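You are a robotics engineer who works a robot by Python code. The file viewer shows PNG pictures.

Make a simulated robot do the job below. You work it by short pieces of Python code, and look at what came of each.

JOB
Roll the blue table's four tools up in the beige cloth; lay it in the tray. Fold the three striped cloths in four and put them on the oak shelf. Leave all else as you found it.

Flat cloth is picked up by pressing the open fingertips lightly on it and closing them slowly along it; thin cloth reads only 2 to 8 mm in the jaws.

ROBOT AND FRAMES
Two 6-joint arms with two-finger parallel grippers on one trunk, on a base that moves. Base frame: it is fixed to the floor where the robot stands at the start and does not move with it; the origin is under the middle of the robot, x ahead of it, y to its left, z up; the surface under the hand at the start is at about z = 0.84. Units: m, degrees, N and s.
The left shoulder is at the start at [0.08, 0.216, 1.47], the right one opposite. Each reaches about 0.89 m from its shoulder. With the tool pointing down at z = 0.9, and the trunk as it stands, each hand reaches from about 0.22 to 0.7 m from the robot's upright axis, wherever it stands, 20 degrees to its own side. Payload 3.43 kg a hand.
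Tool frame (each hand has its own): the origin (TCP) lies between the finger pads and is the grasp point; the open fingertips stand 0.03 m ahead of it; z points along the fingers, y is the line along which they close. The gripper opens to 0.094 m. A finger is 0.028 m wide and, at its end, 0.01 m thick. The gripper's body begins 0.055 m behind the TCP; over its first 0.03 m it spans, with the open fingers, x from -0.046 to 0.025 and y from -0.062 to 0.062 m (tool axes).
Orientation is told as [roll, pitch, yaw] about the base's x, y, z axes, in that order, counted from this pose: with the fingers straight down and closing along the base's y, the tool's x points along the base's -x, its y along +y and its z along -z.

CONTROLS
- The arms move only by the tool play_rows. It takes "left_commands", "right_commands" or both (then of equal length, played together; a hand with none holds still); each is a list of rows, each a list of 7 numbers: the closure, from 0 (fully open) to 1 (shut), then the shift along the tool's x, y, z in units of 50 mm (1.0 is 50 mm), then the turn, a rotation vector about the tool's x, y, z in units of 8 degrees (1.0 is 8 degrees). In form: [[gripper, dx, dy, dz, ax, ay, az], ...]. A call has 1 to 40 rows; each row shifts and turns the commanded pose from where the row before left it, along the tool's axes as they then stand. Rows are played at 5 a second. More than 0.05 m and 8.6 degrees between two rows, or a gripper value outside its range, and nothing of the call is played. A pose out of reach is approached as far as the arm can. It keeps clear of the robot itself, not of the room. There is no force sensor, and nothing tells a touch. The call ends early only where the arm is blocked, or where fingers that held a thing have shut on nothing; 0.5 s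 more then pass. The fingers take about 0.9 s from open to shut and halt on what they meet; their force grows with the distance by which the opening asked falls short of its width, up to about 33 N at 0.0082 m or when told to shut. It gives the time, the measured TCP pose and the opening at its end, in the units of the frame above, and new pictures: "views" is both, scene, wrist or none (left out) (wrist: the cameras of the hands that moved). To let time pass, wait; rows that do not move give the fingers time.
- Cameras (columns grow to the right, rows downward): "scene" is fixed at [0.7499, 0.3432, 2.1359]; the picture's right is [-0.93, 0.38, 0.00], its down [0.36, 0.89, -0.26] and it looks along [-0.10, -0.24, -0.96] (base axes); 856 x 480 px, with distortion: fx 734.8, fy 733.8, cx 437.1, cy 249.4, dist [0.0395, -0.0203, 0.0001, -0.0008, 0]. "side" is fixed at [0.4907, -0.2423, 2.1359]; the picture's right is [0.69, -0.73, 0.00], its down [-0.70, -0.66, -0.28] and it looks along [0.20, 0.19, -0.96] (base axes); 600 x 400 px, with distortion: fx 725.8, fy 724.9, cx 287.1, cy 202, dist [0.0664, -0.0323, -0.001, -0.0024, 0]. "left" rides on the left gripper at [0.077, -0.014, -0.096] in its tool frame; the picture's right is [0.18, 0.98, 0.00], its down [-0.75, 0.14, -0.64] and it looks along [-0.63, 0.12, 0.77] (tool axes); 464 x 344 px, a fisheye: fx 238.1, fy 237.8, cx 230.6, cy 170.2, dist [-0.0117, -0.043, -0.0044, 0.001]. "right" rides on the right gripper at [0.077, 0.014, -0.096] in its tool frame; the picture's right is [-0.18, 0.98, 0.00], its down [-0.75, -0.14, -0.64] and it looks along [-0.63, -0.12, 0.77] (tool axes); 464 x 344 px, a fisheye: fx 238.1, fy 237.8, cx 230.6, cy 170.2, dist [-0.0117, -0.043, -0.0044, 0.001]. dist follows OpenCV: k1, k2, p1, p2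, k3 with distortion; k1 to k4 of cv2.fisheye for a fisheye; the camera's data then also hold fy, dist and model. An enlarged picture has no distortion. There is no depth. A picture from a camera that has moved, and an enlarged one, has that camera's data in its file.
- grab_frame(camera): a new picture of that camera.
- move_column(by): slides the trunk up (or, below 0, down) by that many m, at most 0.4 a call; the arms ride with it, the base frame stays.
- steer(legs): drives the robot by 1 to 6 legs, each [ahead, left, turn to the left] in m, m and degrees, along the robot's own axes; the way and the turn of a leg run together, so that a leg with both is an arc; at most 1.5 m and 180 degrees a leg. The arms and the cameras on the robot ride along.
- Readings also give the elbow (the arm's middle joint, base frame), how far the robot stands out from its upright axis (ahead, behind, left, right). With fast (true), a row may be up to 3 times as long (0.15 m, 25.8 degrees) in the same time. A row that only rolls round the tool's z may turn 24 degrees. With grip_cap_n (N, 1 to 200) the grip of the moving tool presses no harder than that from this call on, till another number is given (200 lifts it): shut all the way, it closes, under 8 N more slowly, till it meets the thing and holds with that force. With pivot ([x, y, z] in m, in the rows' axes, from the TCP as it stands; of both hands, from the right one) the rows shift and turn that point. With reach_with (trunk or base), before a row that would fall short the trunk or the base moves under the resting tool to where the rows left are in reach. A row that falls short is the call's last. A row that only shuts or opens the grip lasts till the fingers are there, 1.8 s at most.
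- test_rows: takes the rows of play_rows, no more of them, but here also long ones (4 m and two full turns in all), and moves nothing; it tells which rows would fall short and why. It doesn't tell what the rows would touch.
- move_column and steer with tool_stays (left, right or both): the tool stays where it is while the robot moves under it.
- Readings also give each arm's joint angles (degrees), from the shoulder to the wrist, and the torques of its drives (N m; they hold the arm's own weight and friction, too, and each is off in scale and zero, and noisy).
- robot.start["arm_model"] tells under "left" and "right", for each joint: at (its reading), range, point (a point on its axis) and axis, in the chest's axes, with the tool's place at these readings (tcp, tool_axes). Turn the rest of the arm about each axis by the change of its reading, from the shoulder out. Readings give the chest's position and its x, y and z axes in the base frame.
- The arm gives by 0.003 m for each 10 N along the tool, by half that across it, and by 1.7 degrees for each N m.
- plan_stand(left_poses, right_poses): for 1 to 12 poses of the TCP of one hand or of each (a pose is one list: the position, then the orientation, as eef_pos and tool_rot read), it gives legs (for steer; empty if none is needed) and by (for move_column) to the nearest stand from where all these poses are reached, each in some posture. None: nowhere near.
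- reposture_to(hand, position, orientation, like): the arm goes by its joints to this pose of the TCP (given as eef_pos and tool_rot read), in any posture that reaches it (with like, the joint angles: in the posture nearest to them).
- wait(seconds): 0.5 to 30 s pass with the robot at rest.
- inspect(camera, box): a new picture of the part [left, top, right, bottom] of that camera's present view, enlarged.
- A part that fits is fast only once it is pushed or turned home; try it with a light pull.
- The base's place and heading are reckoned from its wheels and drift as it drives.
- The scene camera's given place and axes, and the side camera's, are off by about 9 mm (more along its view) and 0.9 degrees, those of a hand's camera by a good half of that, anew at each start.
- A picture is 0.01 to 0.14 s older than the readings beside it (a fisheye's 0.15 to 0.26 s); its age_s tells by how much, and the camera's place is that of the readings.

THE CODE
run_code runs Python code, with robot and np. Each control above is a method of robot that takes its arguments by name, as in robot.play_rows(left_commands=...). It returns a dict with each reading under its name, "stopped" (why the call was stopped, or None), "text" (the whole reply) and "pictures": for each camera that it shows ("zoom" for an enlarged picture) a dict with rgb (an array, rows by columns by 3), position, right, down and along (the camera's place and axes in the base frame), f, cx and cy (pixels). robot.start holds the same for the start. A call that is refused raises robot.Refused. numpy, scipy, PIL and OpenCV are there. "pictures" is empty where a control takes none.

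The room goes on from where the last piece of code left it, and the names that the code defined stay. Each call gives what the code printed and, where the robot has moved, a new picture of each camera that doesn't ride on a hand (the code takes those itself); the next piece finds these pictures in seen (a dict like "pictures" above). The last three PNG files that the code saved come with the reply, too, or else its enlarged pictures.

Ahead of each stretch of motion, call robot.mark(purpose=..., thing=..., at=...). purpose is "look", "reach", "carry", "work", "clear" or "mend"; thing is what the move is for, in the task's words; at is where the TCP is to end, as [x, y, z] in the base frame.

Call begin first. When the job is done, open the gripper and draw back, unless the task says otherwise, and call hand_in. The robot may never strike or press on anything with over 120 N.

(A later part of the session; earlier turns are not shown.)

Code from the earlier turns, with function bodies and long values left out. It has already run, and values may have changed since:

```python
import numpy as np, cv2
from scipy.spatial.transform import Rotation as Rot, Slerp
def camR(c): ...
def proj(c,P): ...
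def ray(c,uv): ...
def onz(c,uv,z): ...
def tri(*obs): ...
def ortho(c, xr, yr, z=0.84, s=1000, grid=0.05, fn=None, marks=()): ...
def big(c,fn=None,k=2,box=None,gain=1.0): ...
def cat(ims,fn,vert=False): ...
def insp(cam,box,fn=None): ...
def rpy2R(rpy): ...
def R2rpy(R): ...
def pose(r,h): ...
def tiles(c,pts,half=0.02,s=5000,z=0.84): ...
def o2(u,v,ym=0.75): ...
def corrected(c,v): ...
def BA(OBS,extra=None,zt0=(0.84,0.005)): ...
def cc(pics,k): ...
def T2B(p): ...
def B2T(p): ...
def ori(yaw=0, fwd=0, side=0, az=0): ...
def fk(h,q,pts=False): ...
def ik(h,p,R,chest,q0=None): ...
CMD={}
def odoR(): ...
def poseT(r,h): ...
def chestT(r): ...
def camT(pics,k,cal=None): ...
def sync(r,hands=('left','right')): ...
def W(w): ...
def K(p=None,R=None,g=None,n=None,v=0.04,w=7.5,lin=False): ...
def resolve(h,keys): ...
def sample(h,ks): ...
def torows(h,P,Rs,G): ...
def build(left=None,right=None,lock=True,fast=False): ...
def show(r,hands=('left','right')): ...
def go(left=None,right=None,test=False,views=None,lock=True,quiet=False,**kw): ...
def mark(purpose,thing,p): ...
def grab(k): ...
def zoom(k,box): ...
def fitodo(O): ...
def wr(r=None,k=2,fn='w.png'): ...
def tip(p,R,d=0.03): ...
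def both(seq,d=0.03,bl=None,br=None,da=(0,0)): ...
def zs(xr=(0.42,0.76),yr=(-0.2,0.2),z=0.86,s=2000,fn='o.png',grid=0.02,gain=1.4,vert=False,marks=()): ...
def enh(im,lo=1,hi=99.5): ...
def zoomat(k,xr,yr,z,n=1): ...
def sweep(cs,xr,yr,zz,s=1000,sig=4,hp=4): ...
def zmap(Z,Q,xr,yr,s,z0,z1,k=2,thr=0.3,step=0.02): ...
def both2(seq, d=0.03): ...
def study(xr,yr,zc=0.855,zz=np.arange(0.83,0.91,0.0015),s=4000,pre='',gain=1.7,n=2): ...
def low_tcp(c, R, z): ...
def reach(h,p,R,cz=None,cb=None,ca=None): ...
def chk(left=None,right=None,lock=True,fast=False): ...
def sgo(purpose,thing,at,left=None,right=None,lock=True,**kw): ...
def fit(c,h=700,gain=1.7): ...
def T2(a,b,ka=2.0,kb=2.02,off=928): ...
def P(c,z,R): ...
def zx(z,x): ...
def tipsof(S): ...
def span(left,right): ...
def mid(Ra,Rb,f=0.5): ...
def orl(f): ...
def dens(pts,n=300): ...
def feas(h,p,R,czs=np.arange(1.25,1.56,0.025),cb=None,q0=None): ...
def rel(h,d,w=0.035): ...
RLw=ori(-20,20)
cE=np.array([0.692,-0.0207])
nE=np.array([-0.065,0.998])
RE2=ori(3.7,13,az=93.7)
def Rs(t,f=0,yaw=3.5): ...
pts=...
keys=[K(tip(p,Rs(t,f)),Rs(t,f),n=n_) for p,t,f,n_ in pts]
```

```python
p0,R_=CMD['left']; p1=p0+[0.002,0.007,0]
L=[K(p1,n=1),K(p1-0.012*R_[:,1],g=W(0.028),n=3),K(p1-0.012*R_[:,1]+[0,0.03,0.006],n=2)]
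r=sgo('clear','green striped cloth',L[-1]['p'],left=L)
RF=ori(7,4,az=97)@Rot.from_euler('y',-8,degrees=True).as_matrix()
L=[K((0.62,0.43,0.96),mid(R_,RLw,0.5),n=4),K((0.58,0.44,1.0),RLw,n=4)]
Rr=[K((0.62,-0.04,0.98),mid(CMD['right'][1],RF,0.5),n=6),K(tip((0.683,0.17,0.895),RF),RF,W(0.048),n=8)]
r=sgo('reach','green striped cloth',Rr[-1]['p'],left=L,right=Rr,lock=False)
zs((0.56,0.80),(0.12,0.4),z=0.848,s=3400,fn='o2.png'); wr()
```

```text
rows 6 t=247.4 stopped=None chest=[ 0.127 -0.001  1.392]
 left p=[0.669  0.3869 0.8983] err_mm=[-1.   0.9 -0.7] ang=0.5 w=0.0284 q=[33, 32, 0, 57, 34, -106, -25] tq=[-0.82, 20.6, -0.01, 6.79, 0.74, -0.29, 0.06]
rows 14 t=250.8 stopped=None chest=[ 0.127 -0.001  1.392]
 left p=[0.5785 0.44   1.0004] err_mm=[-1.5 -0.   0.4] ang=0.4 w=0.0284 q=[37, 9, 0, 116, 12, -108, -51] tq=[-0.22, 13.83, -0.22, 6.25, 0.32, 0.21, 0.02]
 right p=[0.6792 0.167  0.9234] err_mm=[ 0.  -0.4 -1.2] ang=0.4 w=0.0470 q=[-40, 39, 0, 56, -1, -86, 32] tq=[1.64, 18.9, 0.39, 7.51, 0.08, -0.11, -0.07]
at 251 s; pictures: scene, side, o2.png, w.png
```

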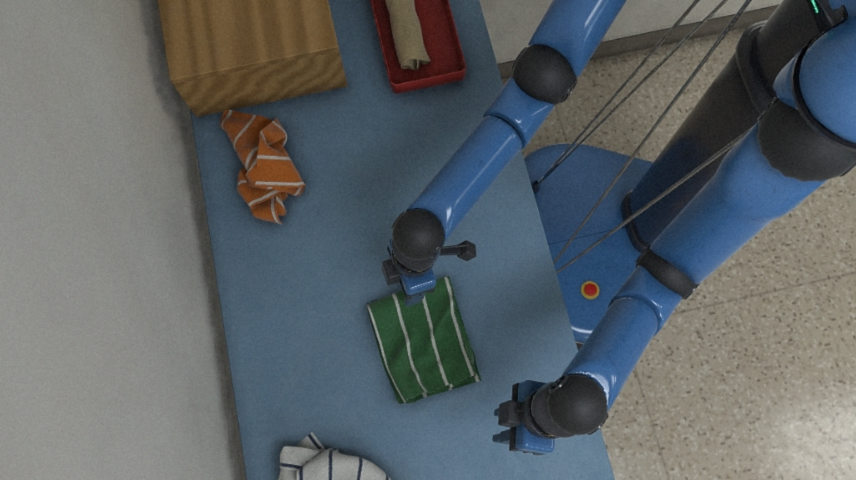

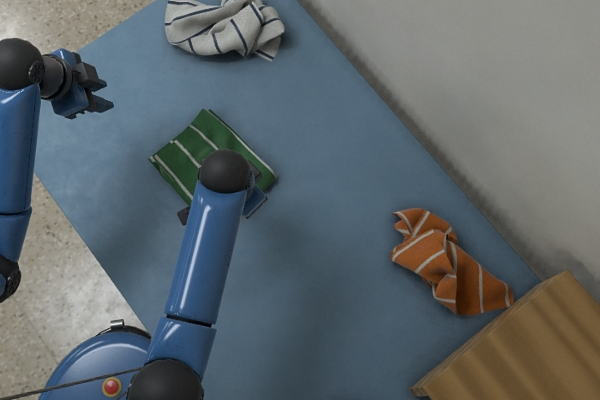

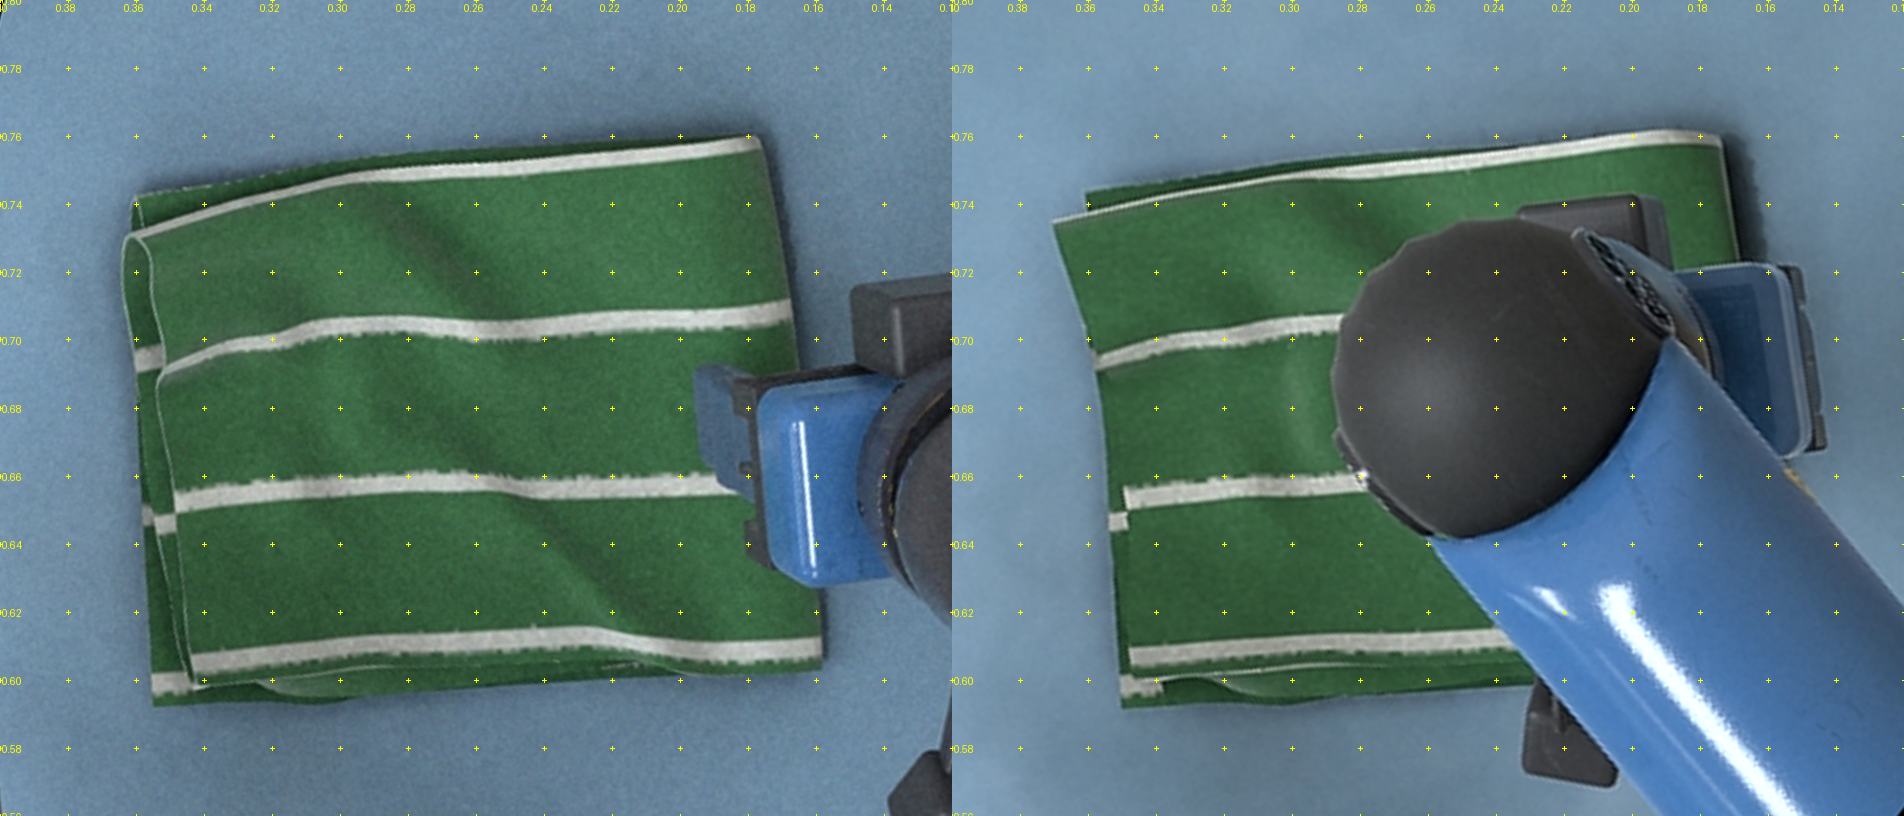

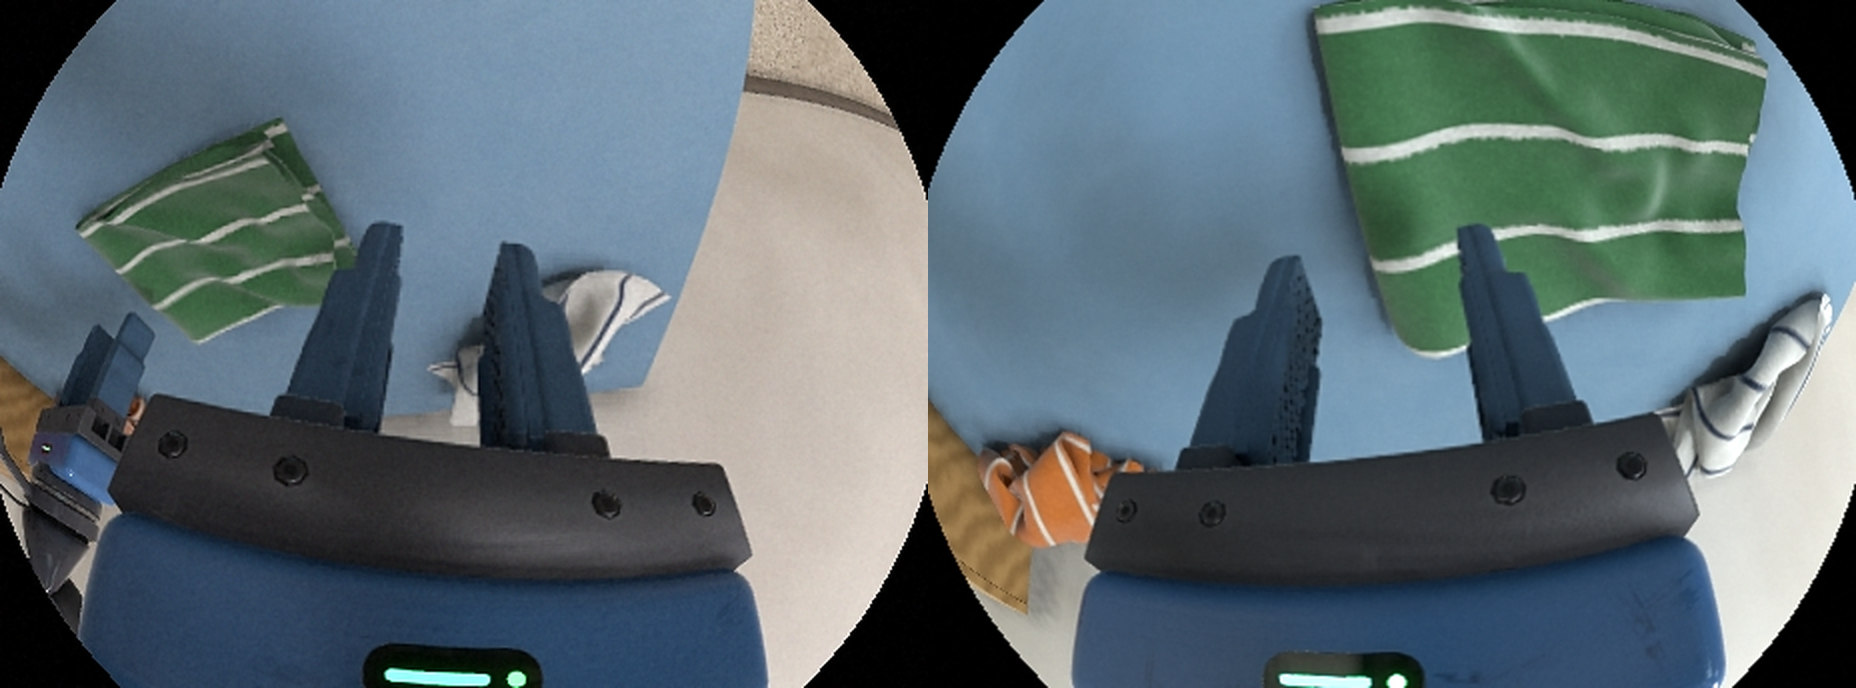

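```python
nF=np.array([-0.12,0.993]); cF=np.array([0.681,0.163])+0.013*nF
keys=[K(P(cF,0.866,RF),RF,W(0.042),n=2),K(P(cF,0.846,RF),RF,n=3)]
r=sgo('reach','green striped cloth',keys[-1]['p'],right=keys)
a1=fit(zoom('right',[150,30,320,190]),900)
keys=[K(P(cF+0.017*nF,0.846,RF),RF,1.0,n=8),K(n=1)]
r=go(right=keys)
cat([a1,fit(zoom('right',[150,30,320,190]),900)],'z.png')
```

```text
rows 5 t=252.2 stopped=None chest=[ 0.127 -0.001  1.392]
 right p=[0.6758 0.173  0.8743] err_mm=[ 0.2 -0.4 -1.3] ang=0.4 w=0.0420 q=[-40, 41, 0, 44, -1, -76, 33] tq=[1.64, 19.81, 0.29, 7.0, -0.01, 0.05, -0.03]
(464, 464) k=1.940
rows 9 t=254.6 stopped=None chest=[ 0.126 -0.001  1.392]
 right p=[0.6737 0.1891 0.8747] err_mm=[ 0.2 -1.1 -0.9] ang=0.5 w=0.0038 q=[-42, 44, 0, 38, -2, -74, 35] tq=[1.36, 19.52, 0.38, 6.65, 0.05, 0.02, -0.05]
(464, 464) k=1.940
at 255 s; pictures: scene, side, z.png
```

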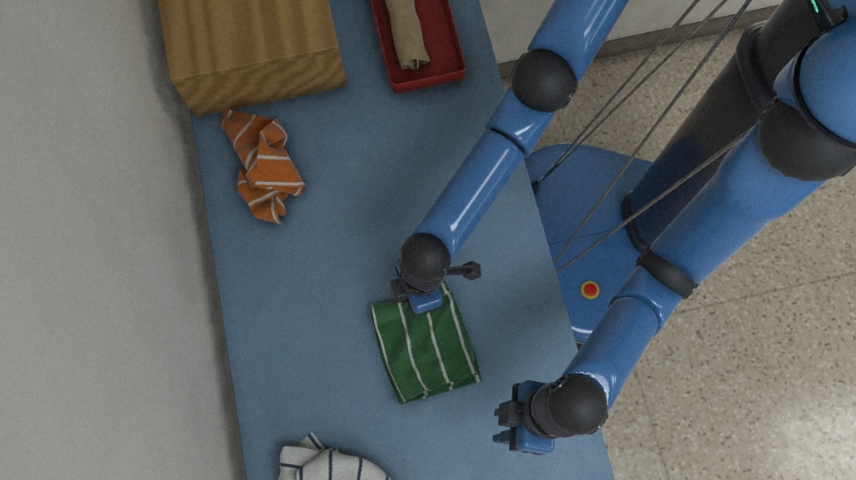

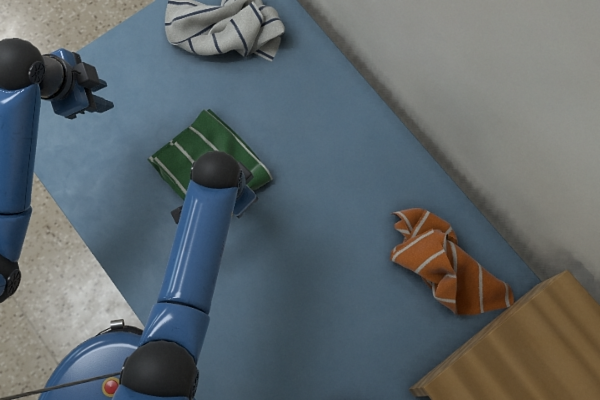

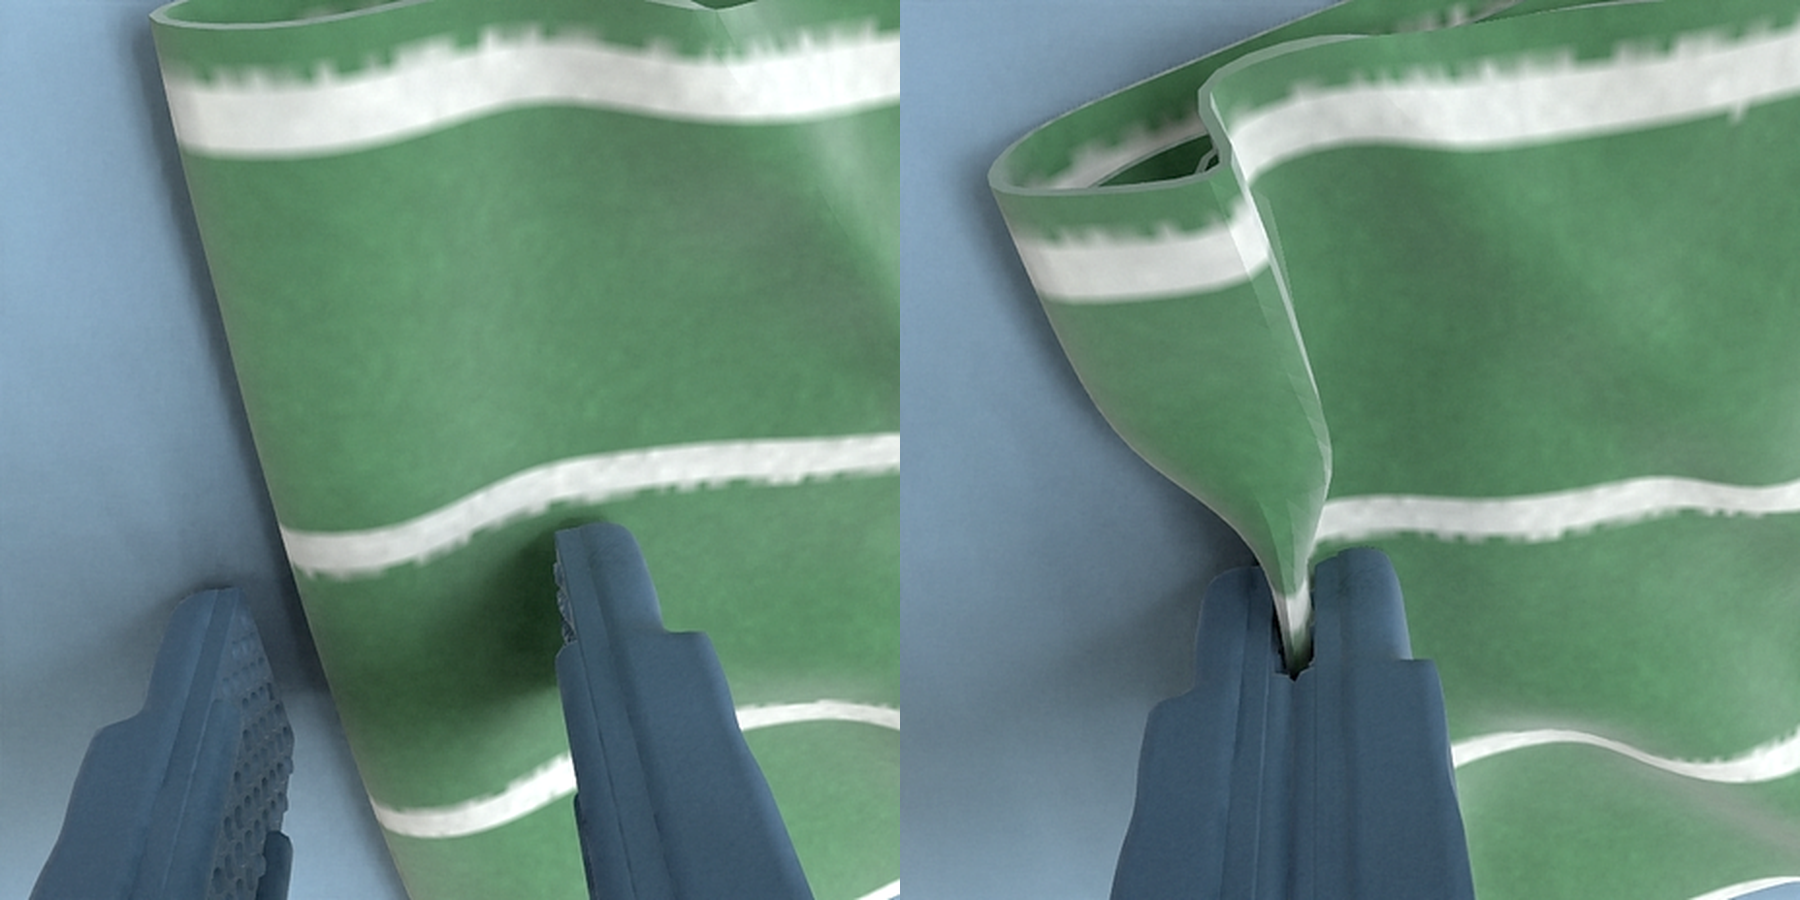

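```python
pts=[((0.68,0.185,0.92),14,8,0,4),((0.70,0.14,1.05),32,8,-32,6),((0.76,-0.02,1.19),50,8,-65,7),((0.86,-0.30,1.215),62,8,-88,9),((0.955,-0.515,1.20),66,8,-90,9)]
keys=[K(tip(p,Rs(t,f,y)),Rs(t,f,y),n=n_) for p,t,f,y,n_ in pts]
print(Rs(66,8,-90).round(2))
if chk(right=keys):
    mark('carry','green striped cloth',keys[-1]['p']); r=go(right=keys); wr()
```

```text
[[ 0.13  0.41  0.9 ]
 [ 0.99  0.   -0.14]
 [-0.06  0.91 -0.4 ]]
rows 35 t=262.2 stopped=None chest=[ 0.127 -0.001  1.392]
 right p=[ 0.9279 -0.5101  1.213 ] err_mm=[0.  0.7 0.9] ang=0.5 w=0.0038 q=[26, 49, 0, 68, 20, -54, 67] tq=[1.18, 21.54, 0.28, 8.1, 0.27, 0.82, 0.07]
at 263 s; pictures: scene, side, w.png
```

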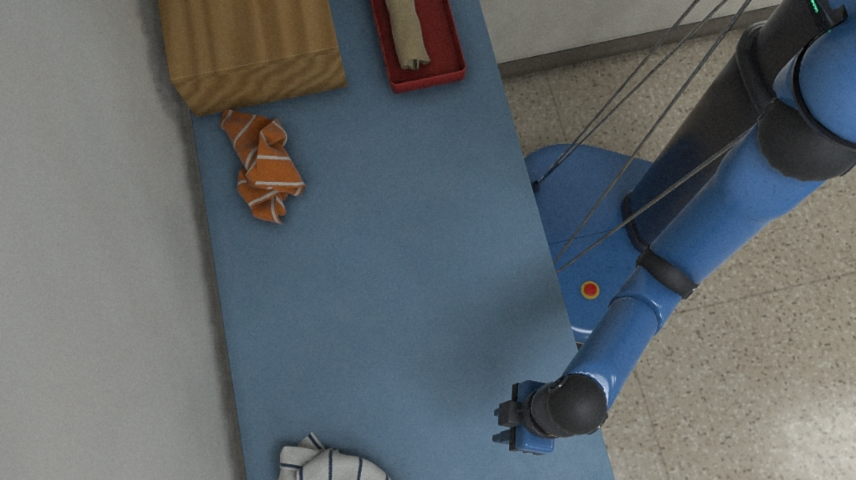

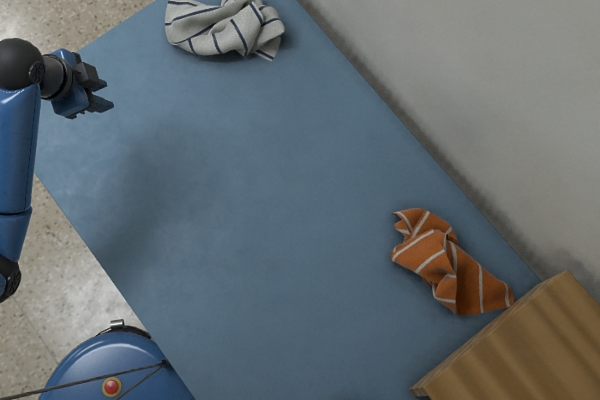

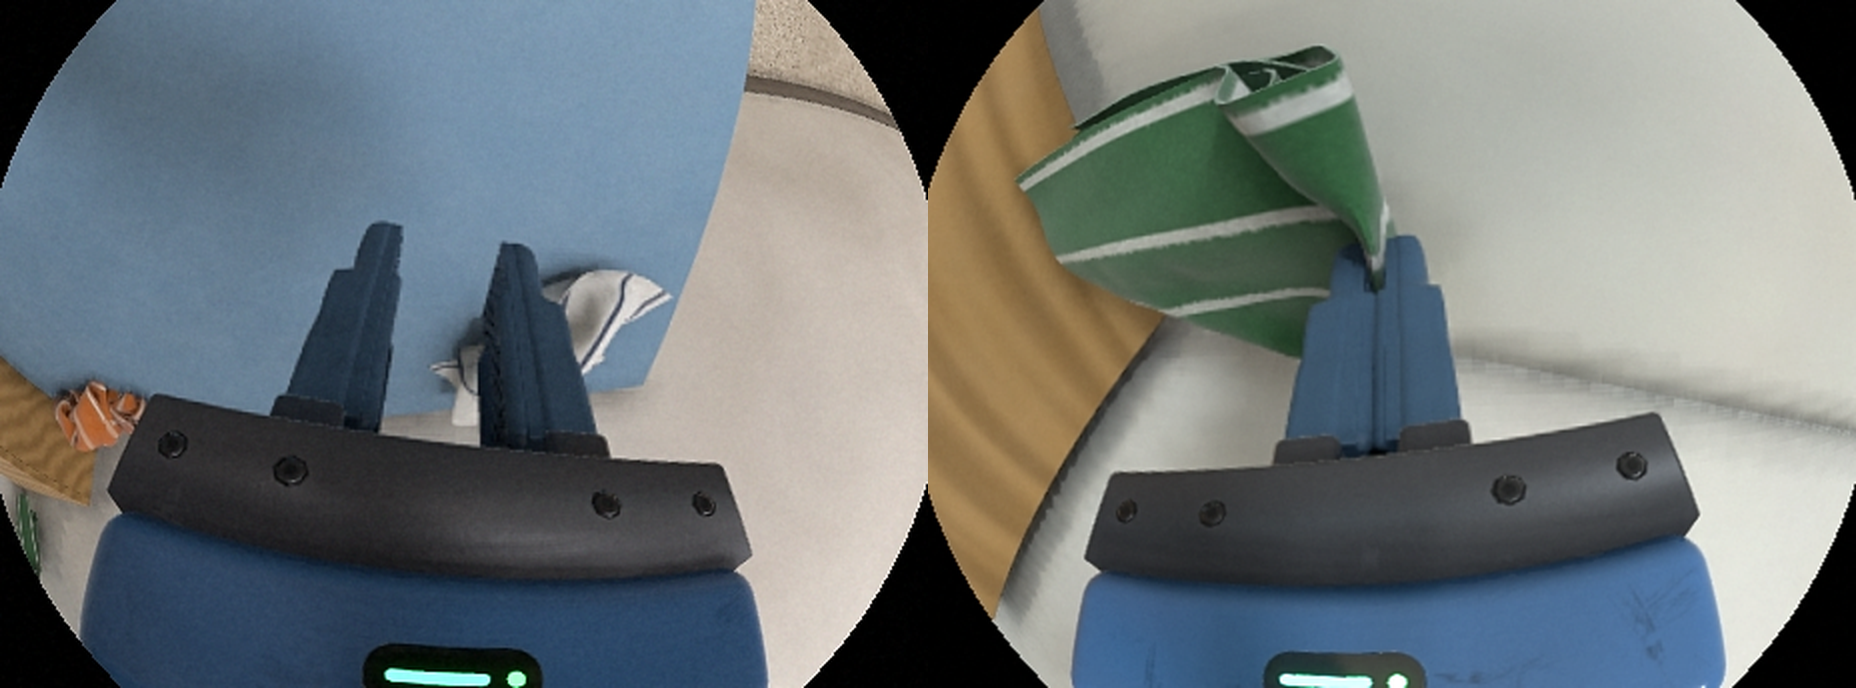

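```python
y4=zoom('right',[20,20,180,190]); y5=zoom('left',[0,195,60,300])
cat([fit(y4,928),fit(y5,928,gain=2.0)],'z.png')
cR=grab('right'); ortho(cR,(0.68,1.08),(-0.68,-0.24),z=0.98,s=2000,grid=0.02,fn='z2.png')
print(y4['position'],y5['position'])
```

```text
(464, 464) k=2.000
(464, 464) k=2.000
[ 0.8591 -0.4197  1.2616] [0.4752 0.4572 1.064 ]
at 264 s; pictures: z.png, z2.png
```

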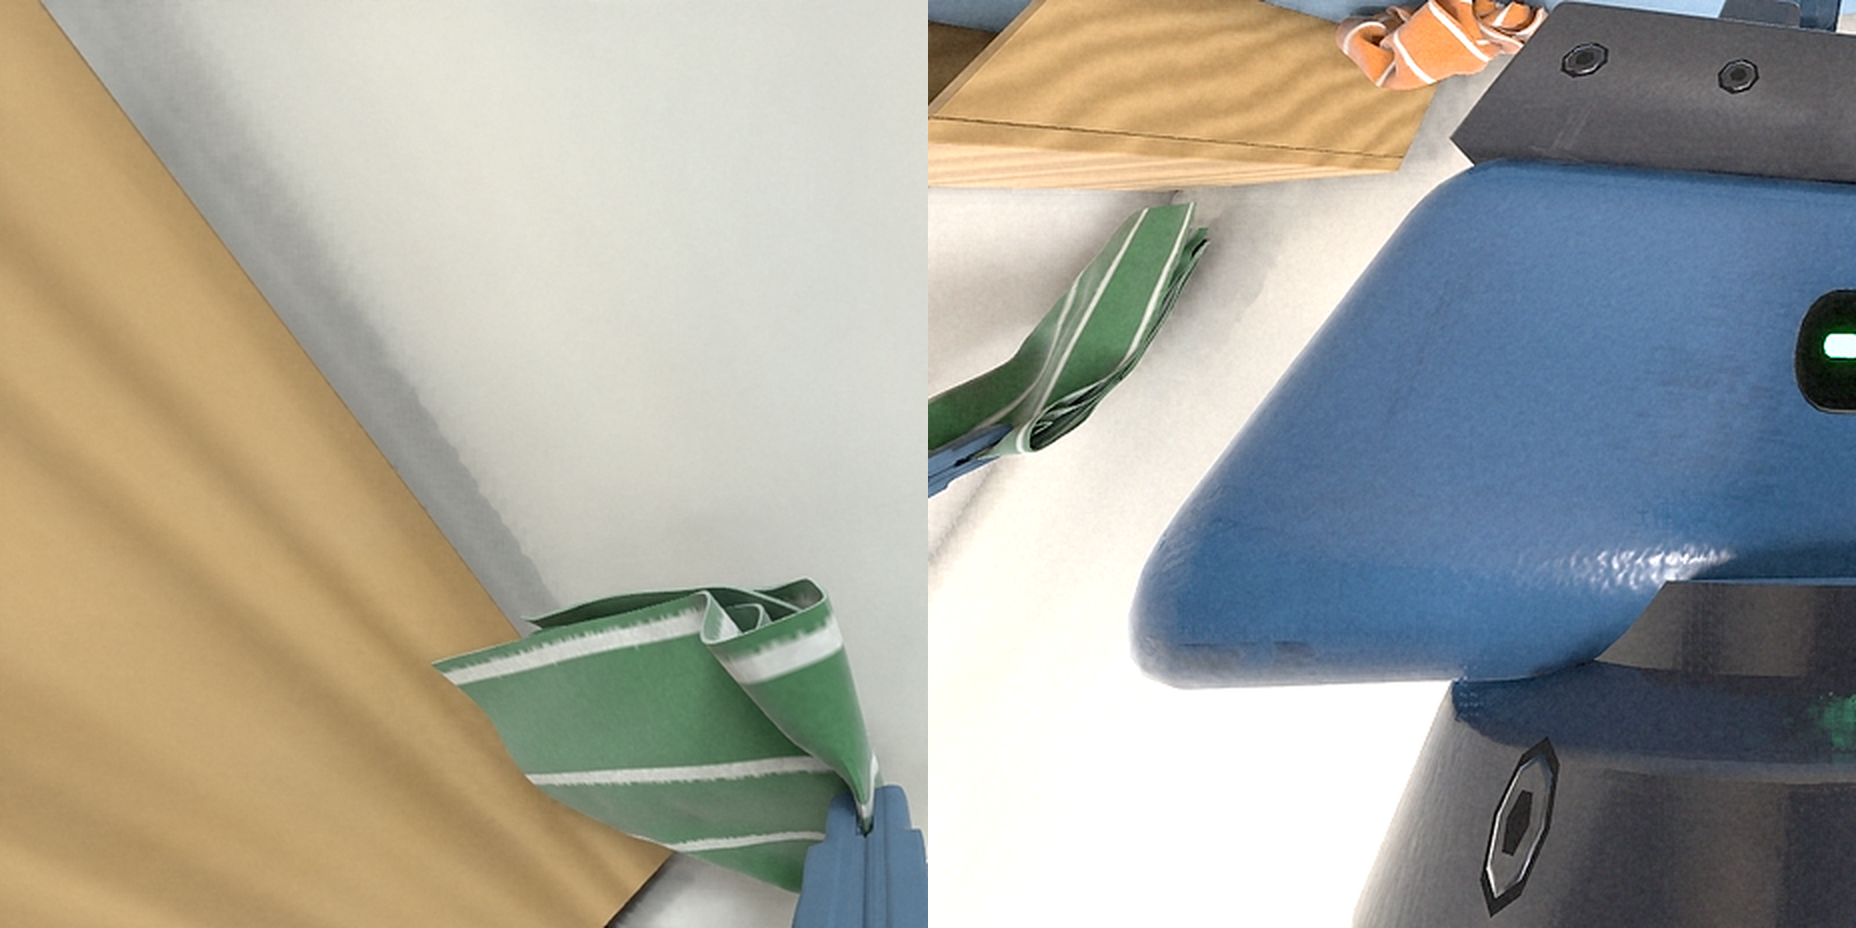

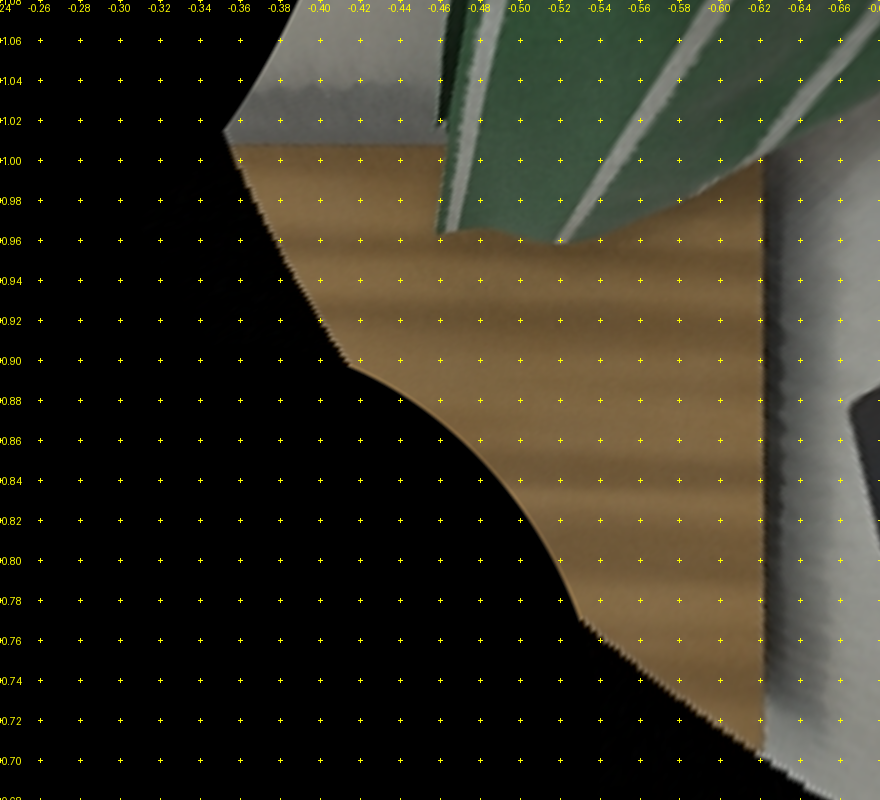

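```python
print(tri((y4,np.array([432,663])/2),(y5,np.array([1194-928,202])/2)))
print(tri((y4,np.array([522,620])/2),(y5,np.array([1208-928,226])/2)))
print(tri((y4,np.array([820,585])/2),(y5,np.array([1040-928,450])/2)))
s1=zoom('scene',[155,30,235,125]); s2=zoom('side',[520,250,600,330])
cat([fit(s1,480),fit(s2,600)],'z.png')
```

```text
(array([ 0.9534, -0.4544,  1.0077]), array([0.0002, 0.0002]))
(array([ 0.9797, -0.4519,  1.0337]), array([0.0048, 0.0048]))
(array([ 0.9492, -0.4411,  1.2071]), array([0.0001, 0.0001]))
(856, 479) k=1.002
(600, 396) k=1.515
at 264 s; pictures: z.png
```

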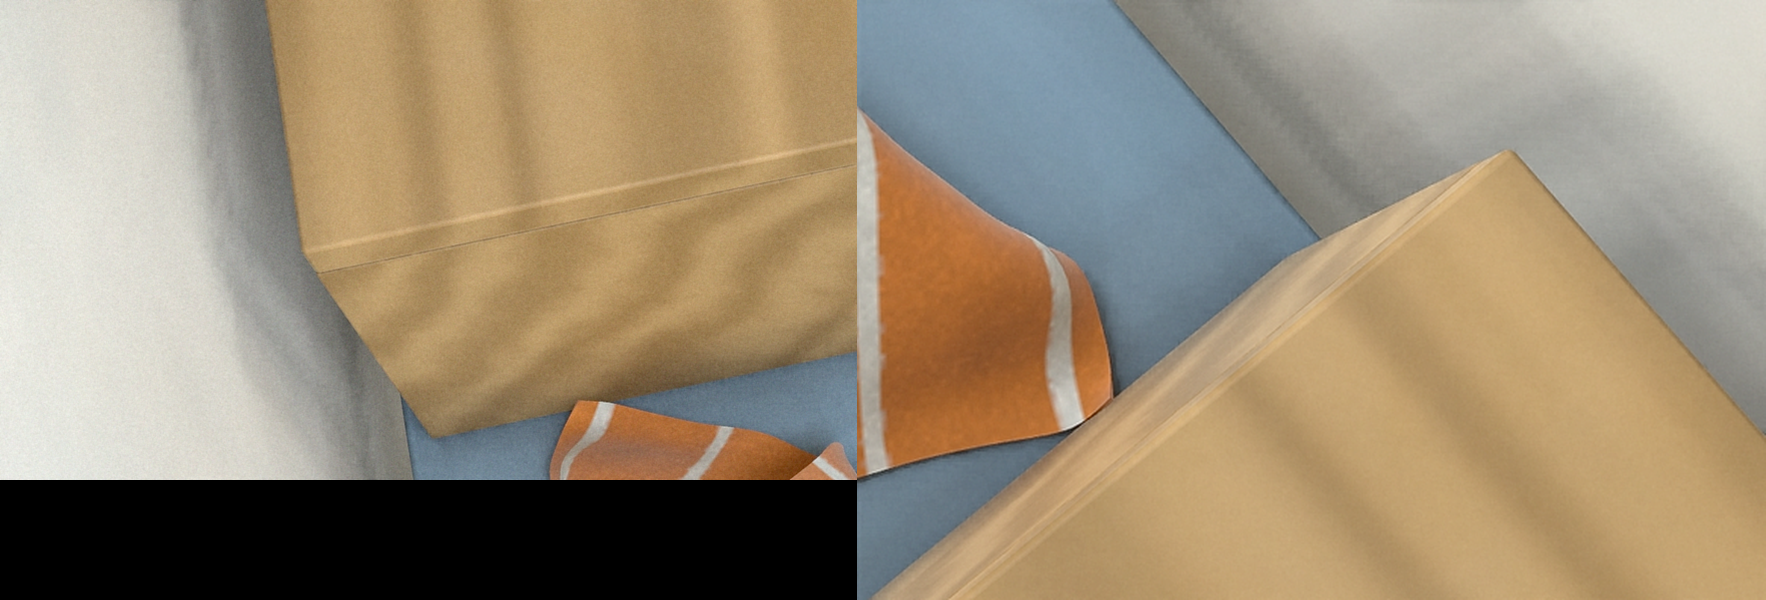

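```python
print(tri((s1,np.array([303,250])/1.002),(s2,np.array([1508-857,150])/1.515)), tri((s1,np.array([435,437])/1.002),(s2,np.array([1287-857,257])/1.515)))
pts=[((0.947,-0.517,1.167),65,3),((0.925,-0.518,1.135),63,2),((0.885,-0.519,1.09),60,3),((0.83,-0.52,1.03),56,4),((0.802,-0.52,1.003),54,3)]
keys=[K(tip(p,Rs(t,8,-90)),Rs(t,8,-90),n=n_) for p,t,n_ in pts]
r=sgo('carry','green striped cloth',keys[-1]['p'],right=keys)
cR=grab('right'); y4=zoom('right',[100,0,330,190]); cat([fit(y4,880),ortho(cR,(0.68,1.08),(-0.68,-0.24),z=0.986,s=2200,grid=0.02)],'z.png')
y5=zoom('left',[0,195,60,300]); fit(y5,928,gain=1.5).save('z2.png')
```

```text
(array([ 1.0055, -0.2701,  0.9811]), array([0.0005, 0.0005])) (array([ 1.0066, -0.2697,  0.8347]), array([0.0009, 0.0009]))
rows 15 t=267.7 stopped=None chest=[ 0.127 -0.001  1.392]
 right p=[ 0.7779 -0.516   1.0211] err_mm=[-0.  -0.1  0.6] ang=0.5 w=0.0038 q=[34, 23, 0, 86, 22, -59, 57] tq=[1.84, 16.56, 0.33, 7.74, 0.52, 0.74, -0.03]
(464, 464) k=1.897
(464, 464) k=2.000
at 268 s; pictures: scene, side, z.png, z2.png
```

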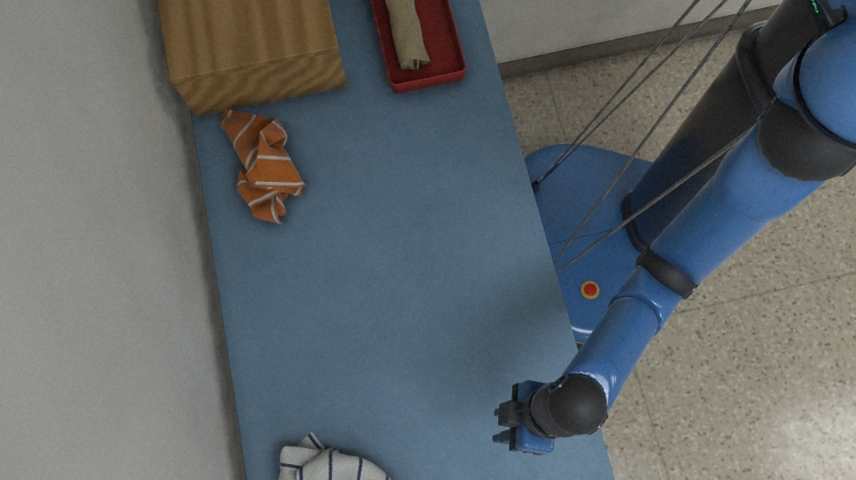

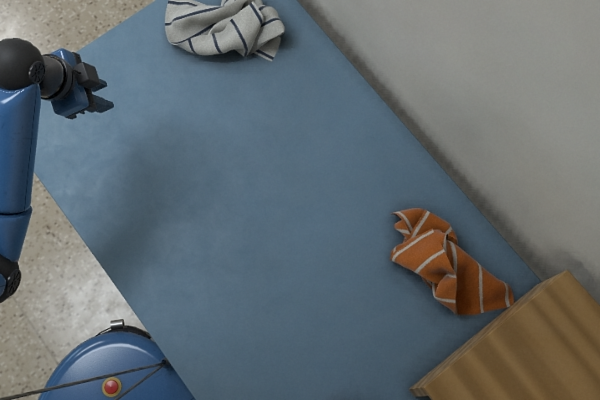

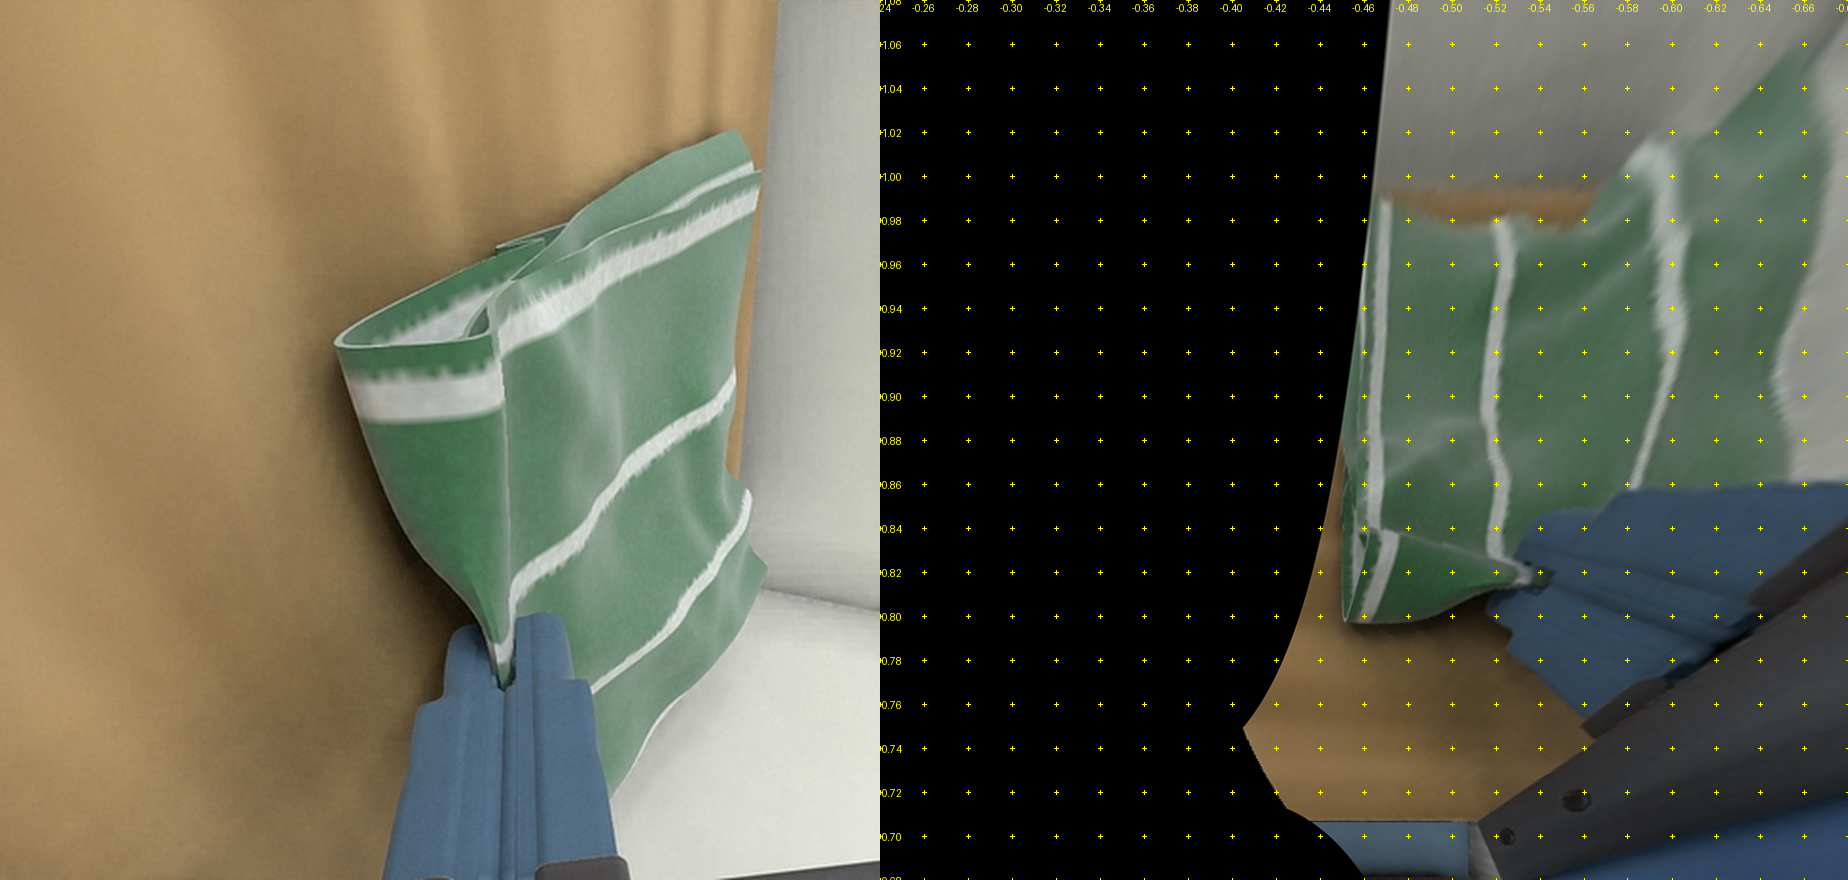

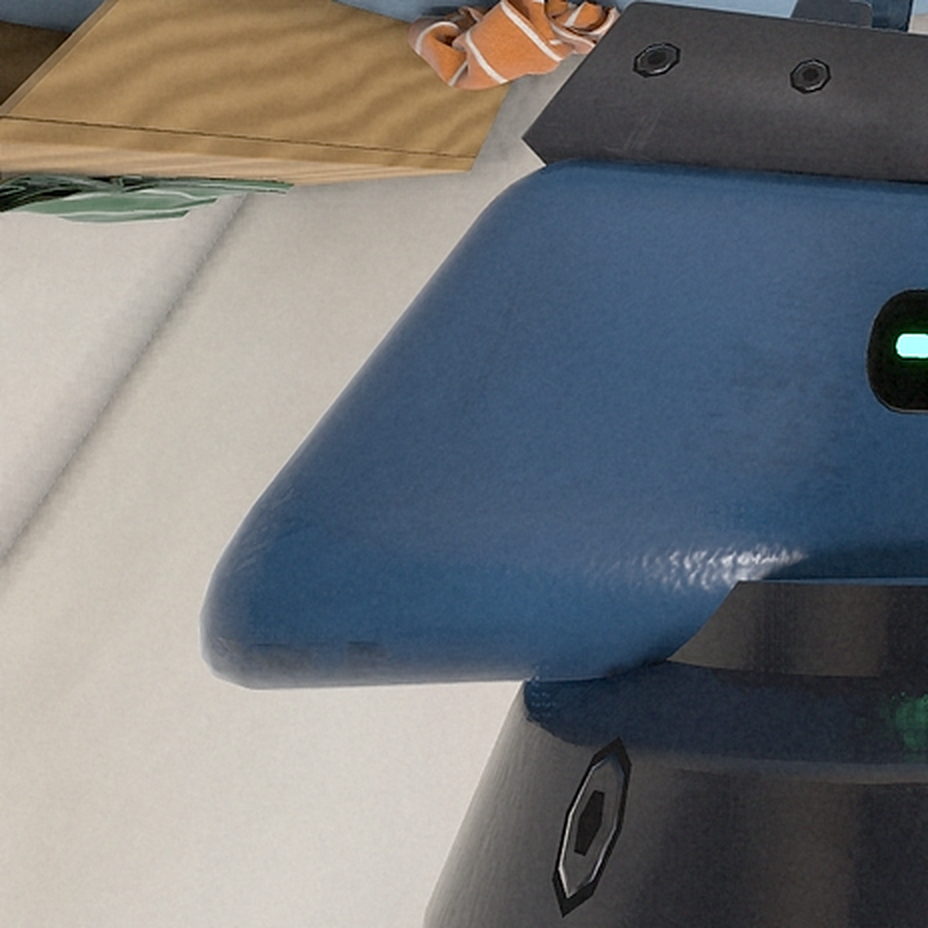

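```python
y4=zoom('right',[185,15,300,110]); y5=zoom('left',[0,240,35,280])
cat([fit(y4,928),fit(y5,928,gain=1.5)],'z.png')
```

```text
(464, 464) k=2.000
(464, 464) k=2.000
at 268 s; pictures: z.png
```

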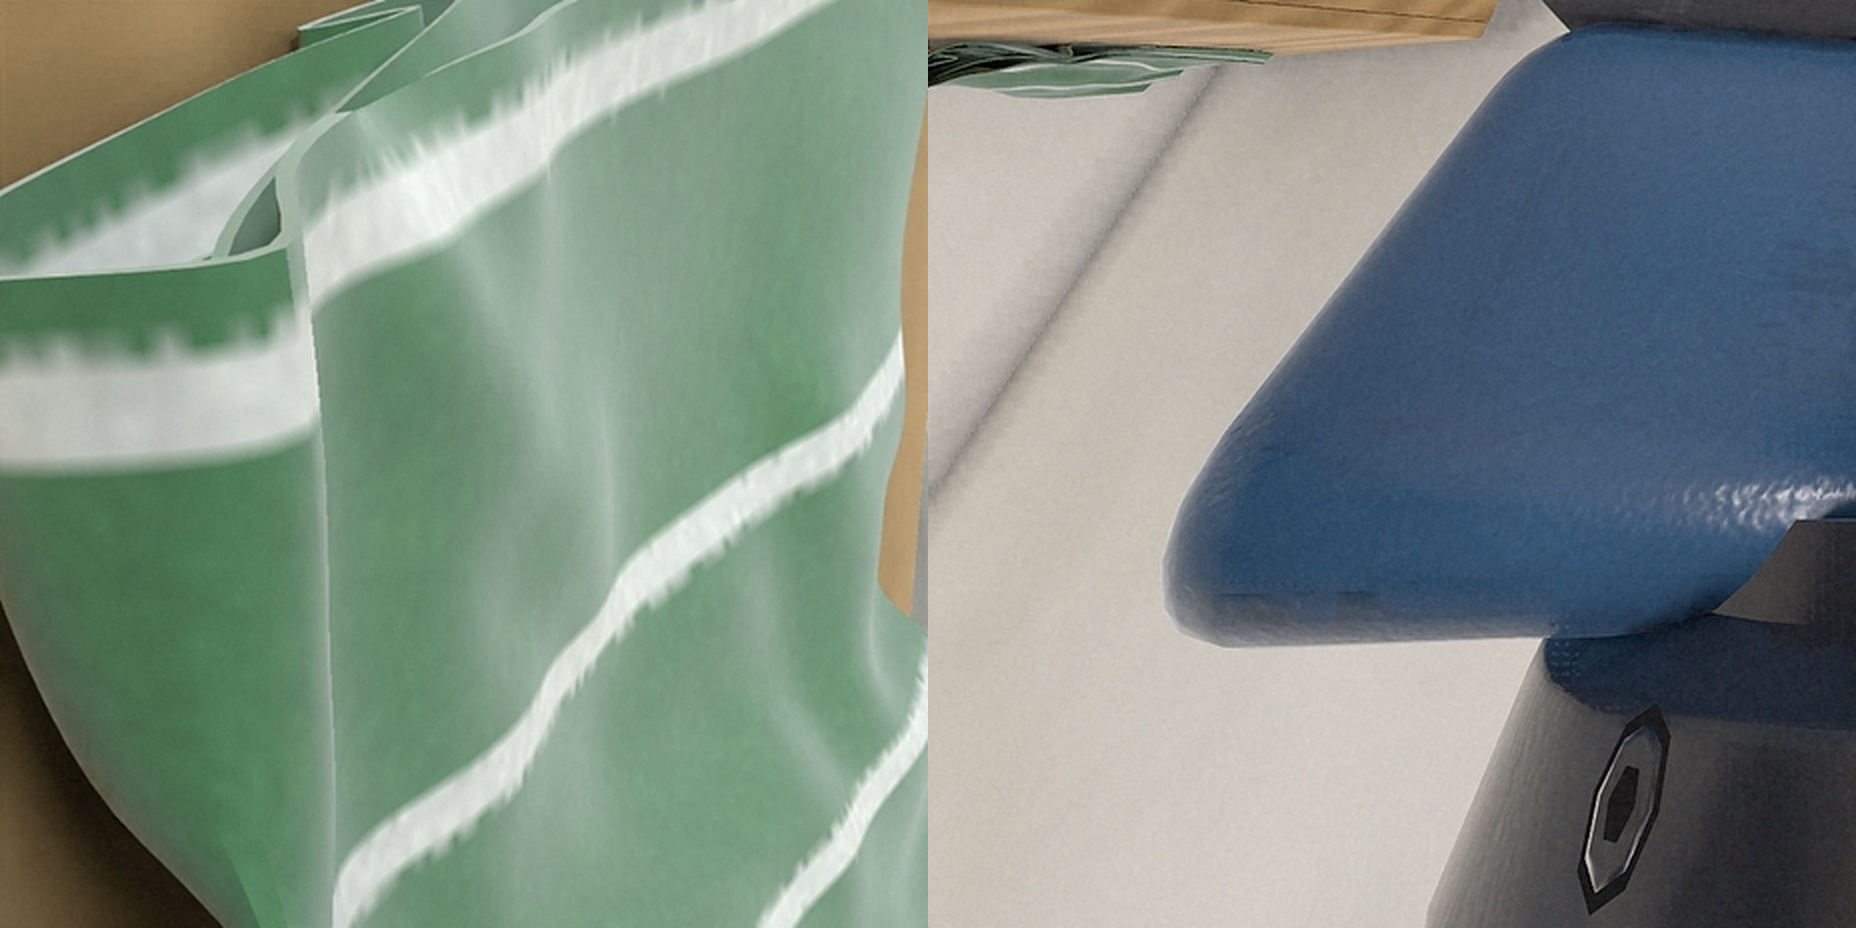

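```python
for uv in ((300,25),(420,10),(300,48),(0,190)): print(uv,np.round(onz(y4,np.array(uv)/2,0.987),3))
y6=zoom('right',[215,5,275,55]); y7=zoom('left',[2,226,26,256])
cat([fit(y6,928),fit(y7,928,gain=1.5)],'z.png'); print(y6['position'])
```

```text
(300, 25) [ 0.844 -0.449  0.987]
(420, 10) [ 0.861 -0.452  0.987]
(300, 48) [ 0.843 -0.451  0.987]
(0, 190) [ 0.808 -0.45   0.987]
(464, 464) k=2.000
(464, 464) k=2.000
[ 0.7203 -0.4257  1.0825]
at 268 s; pictures: z.png
```

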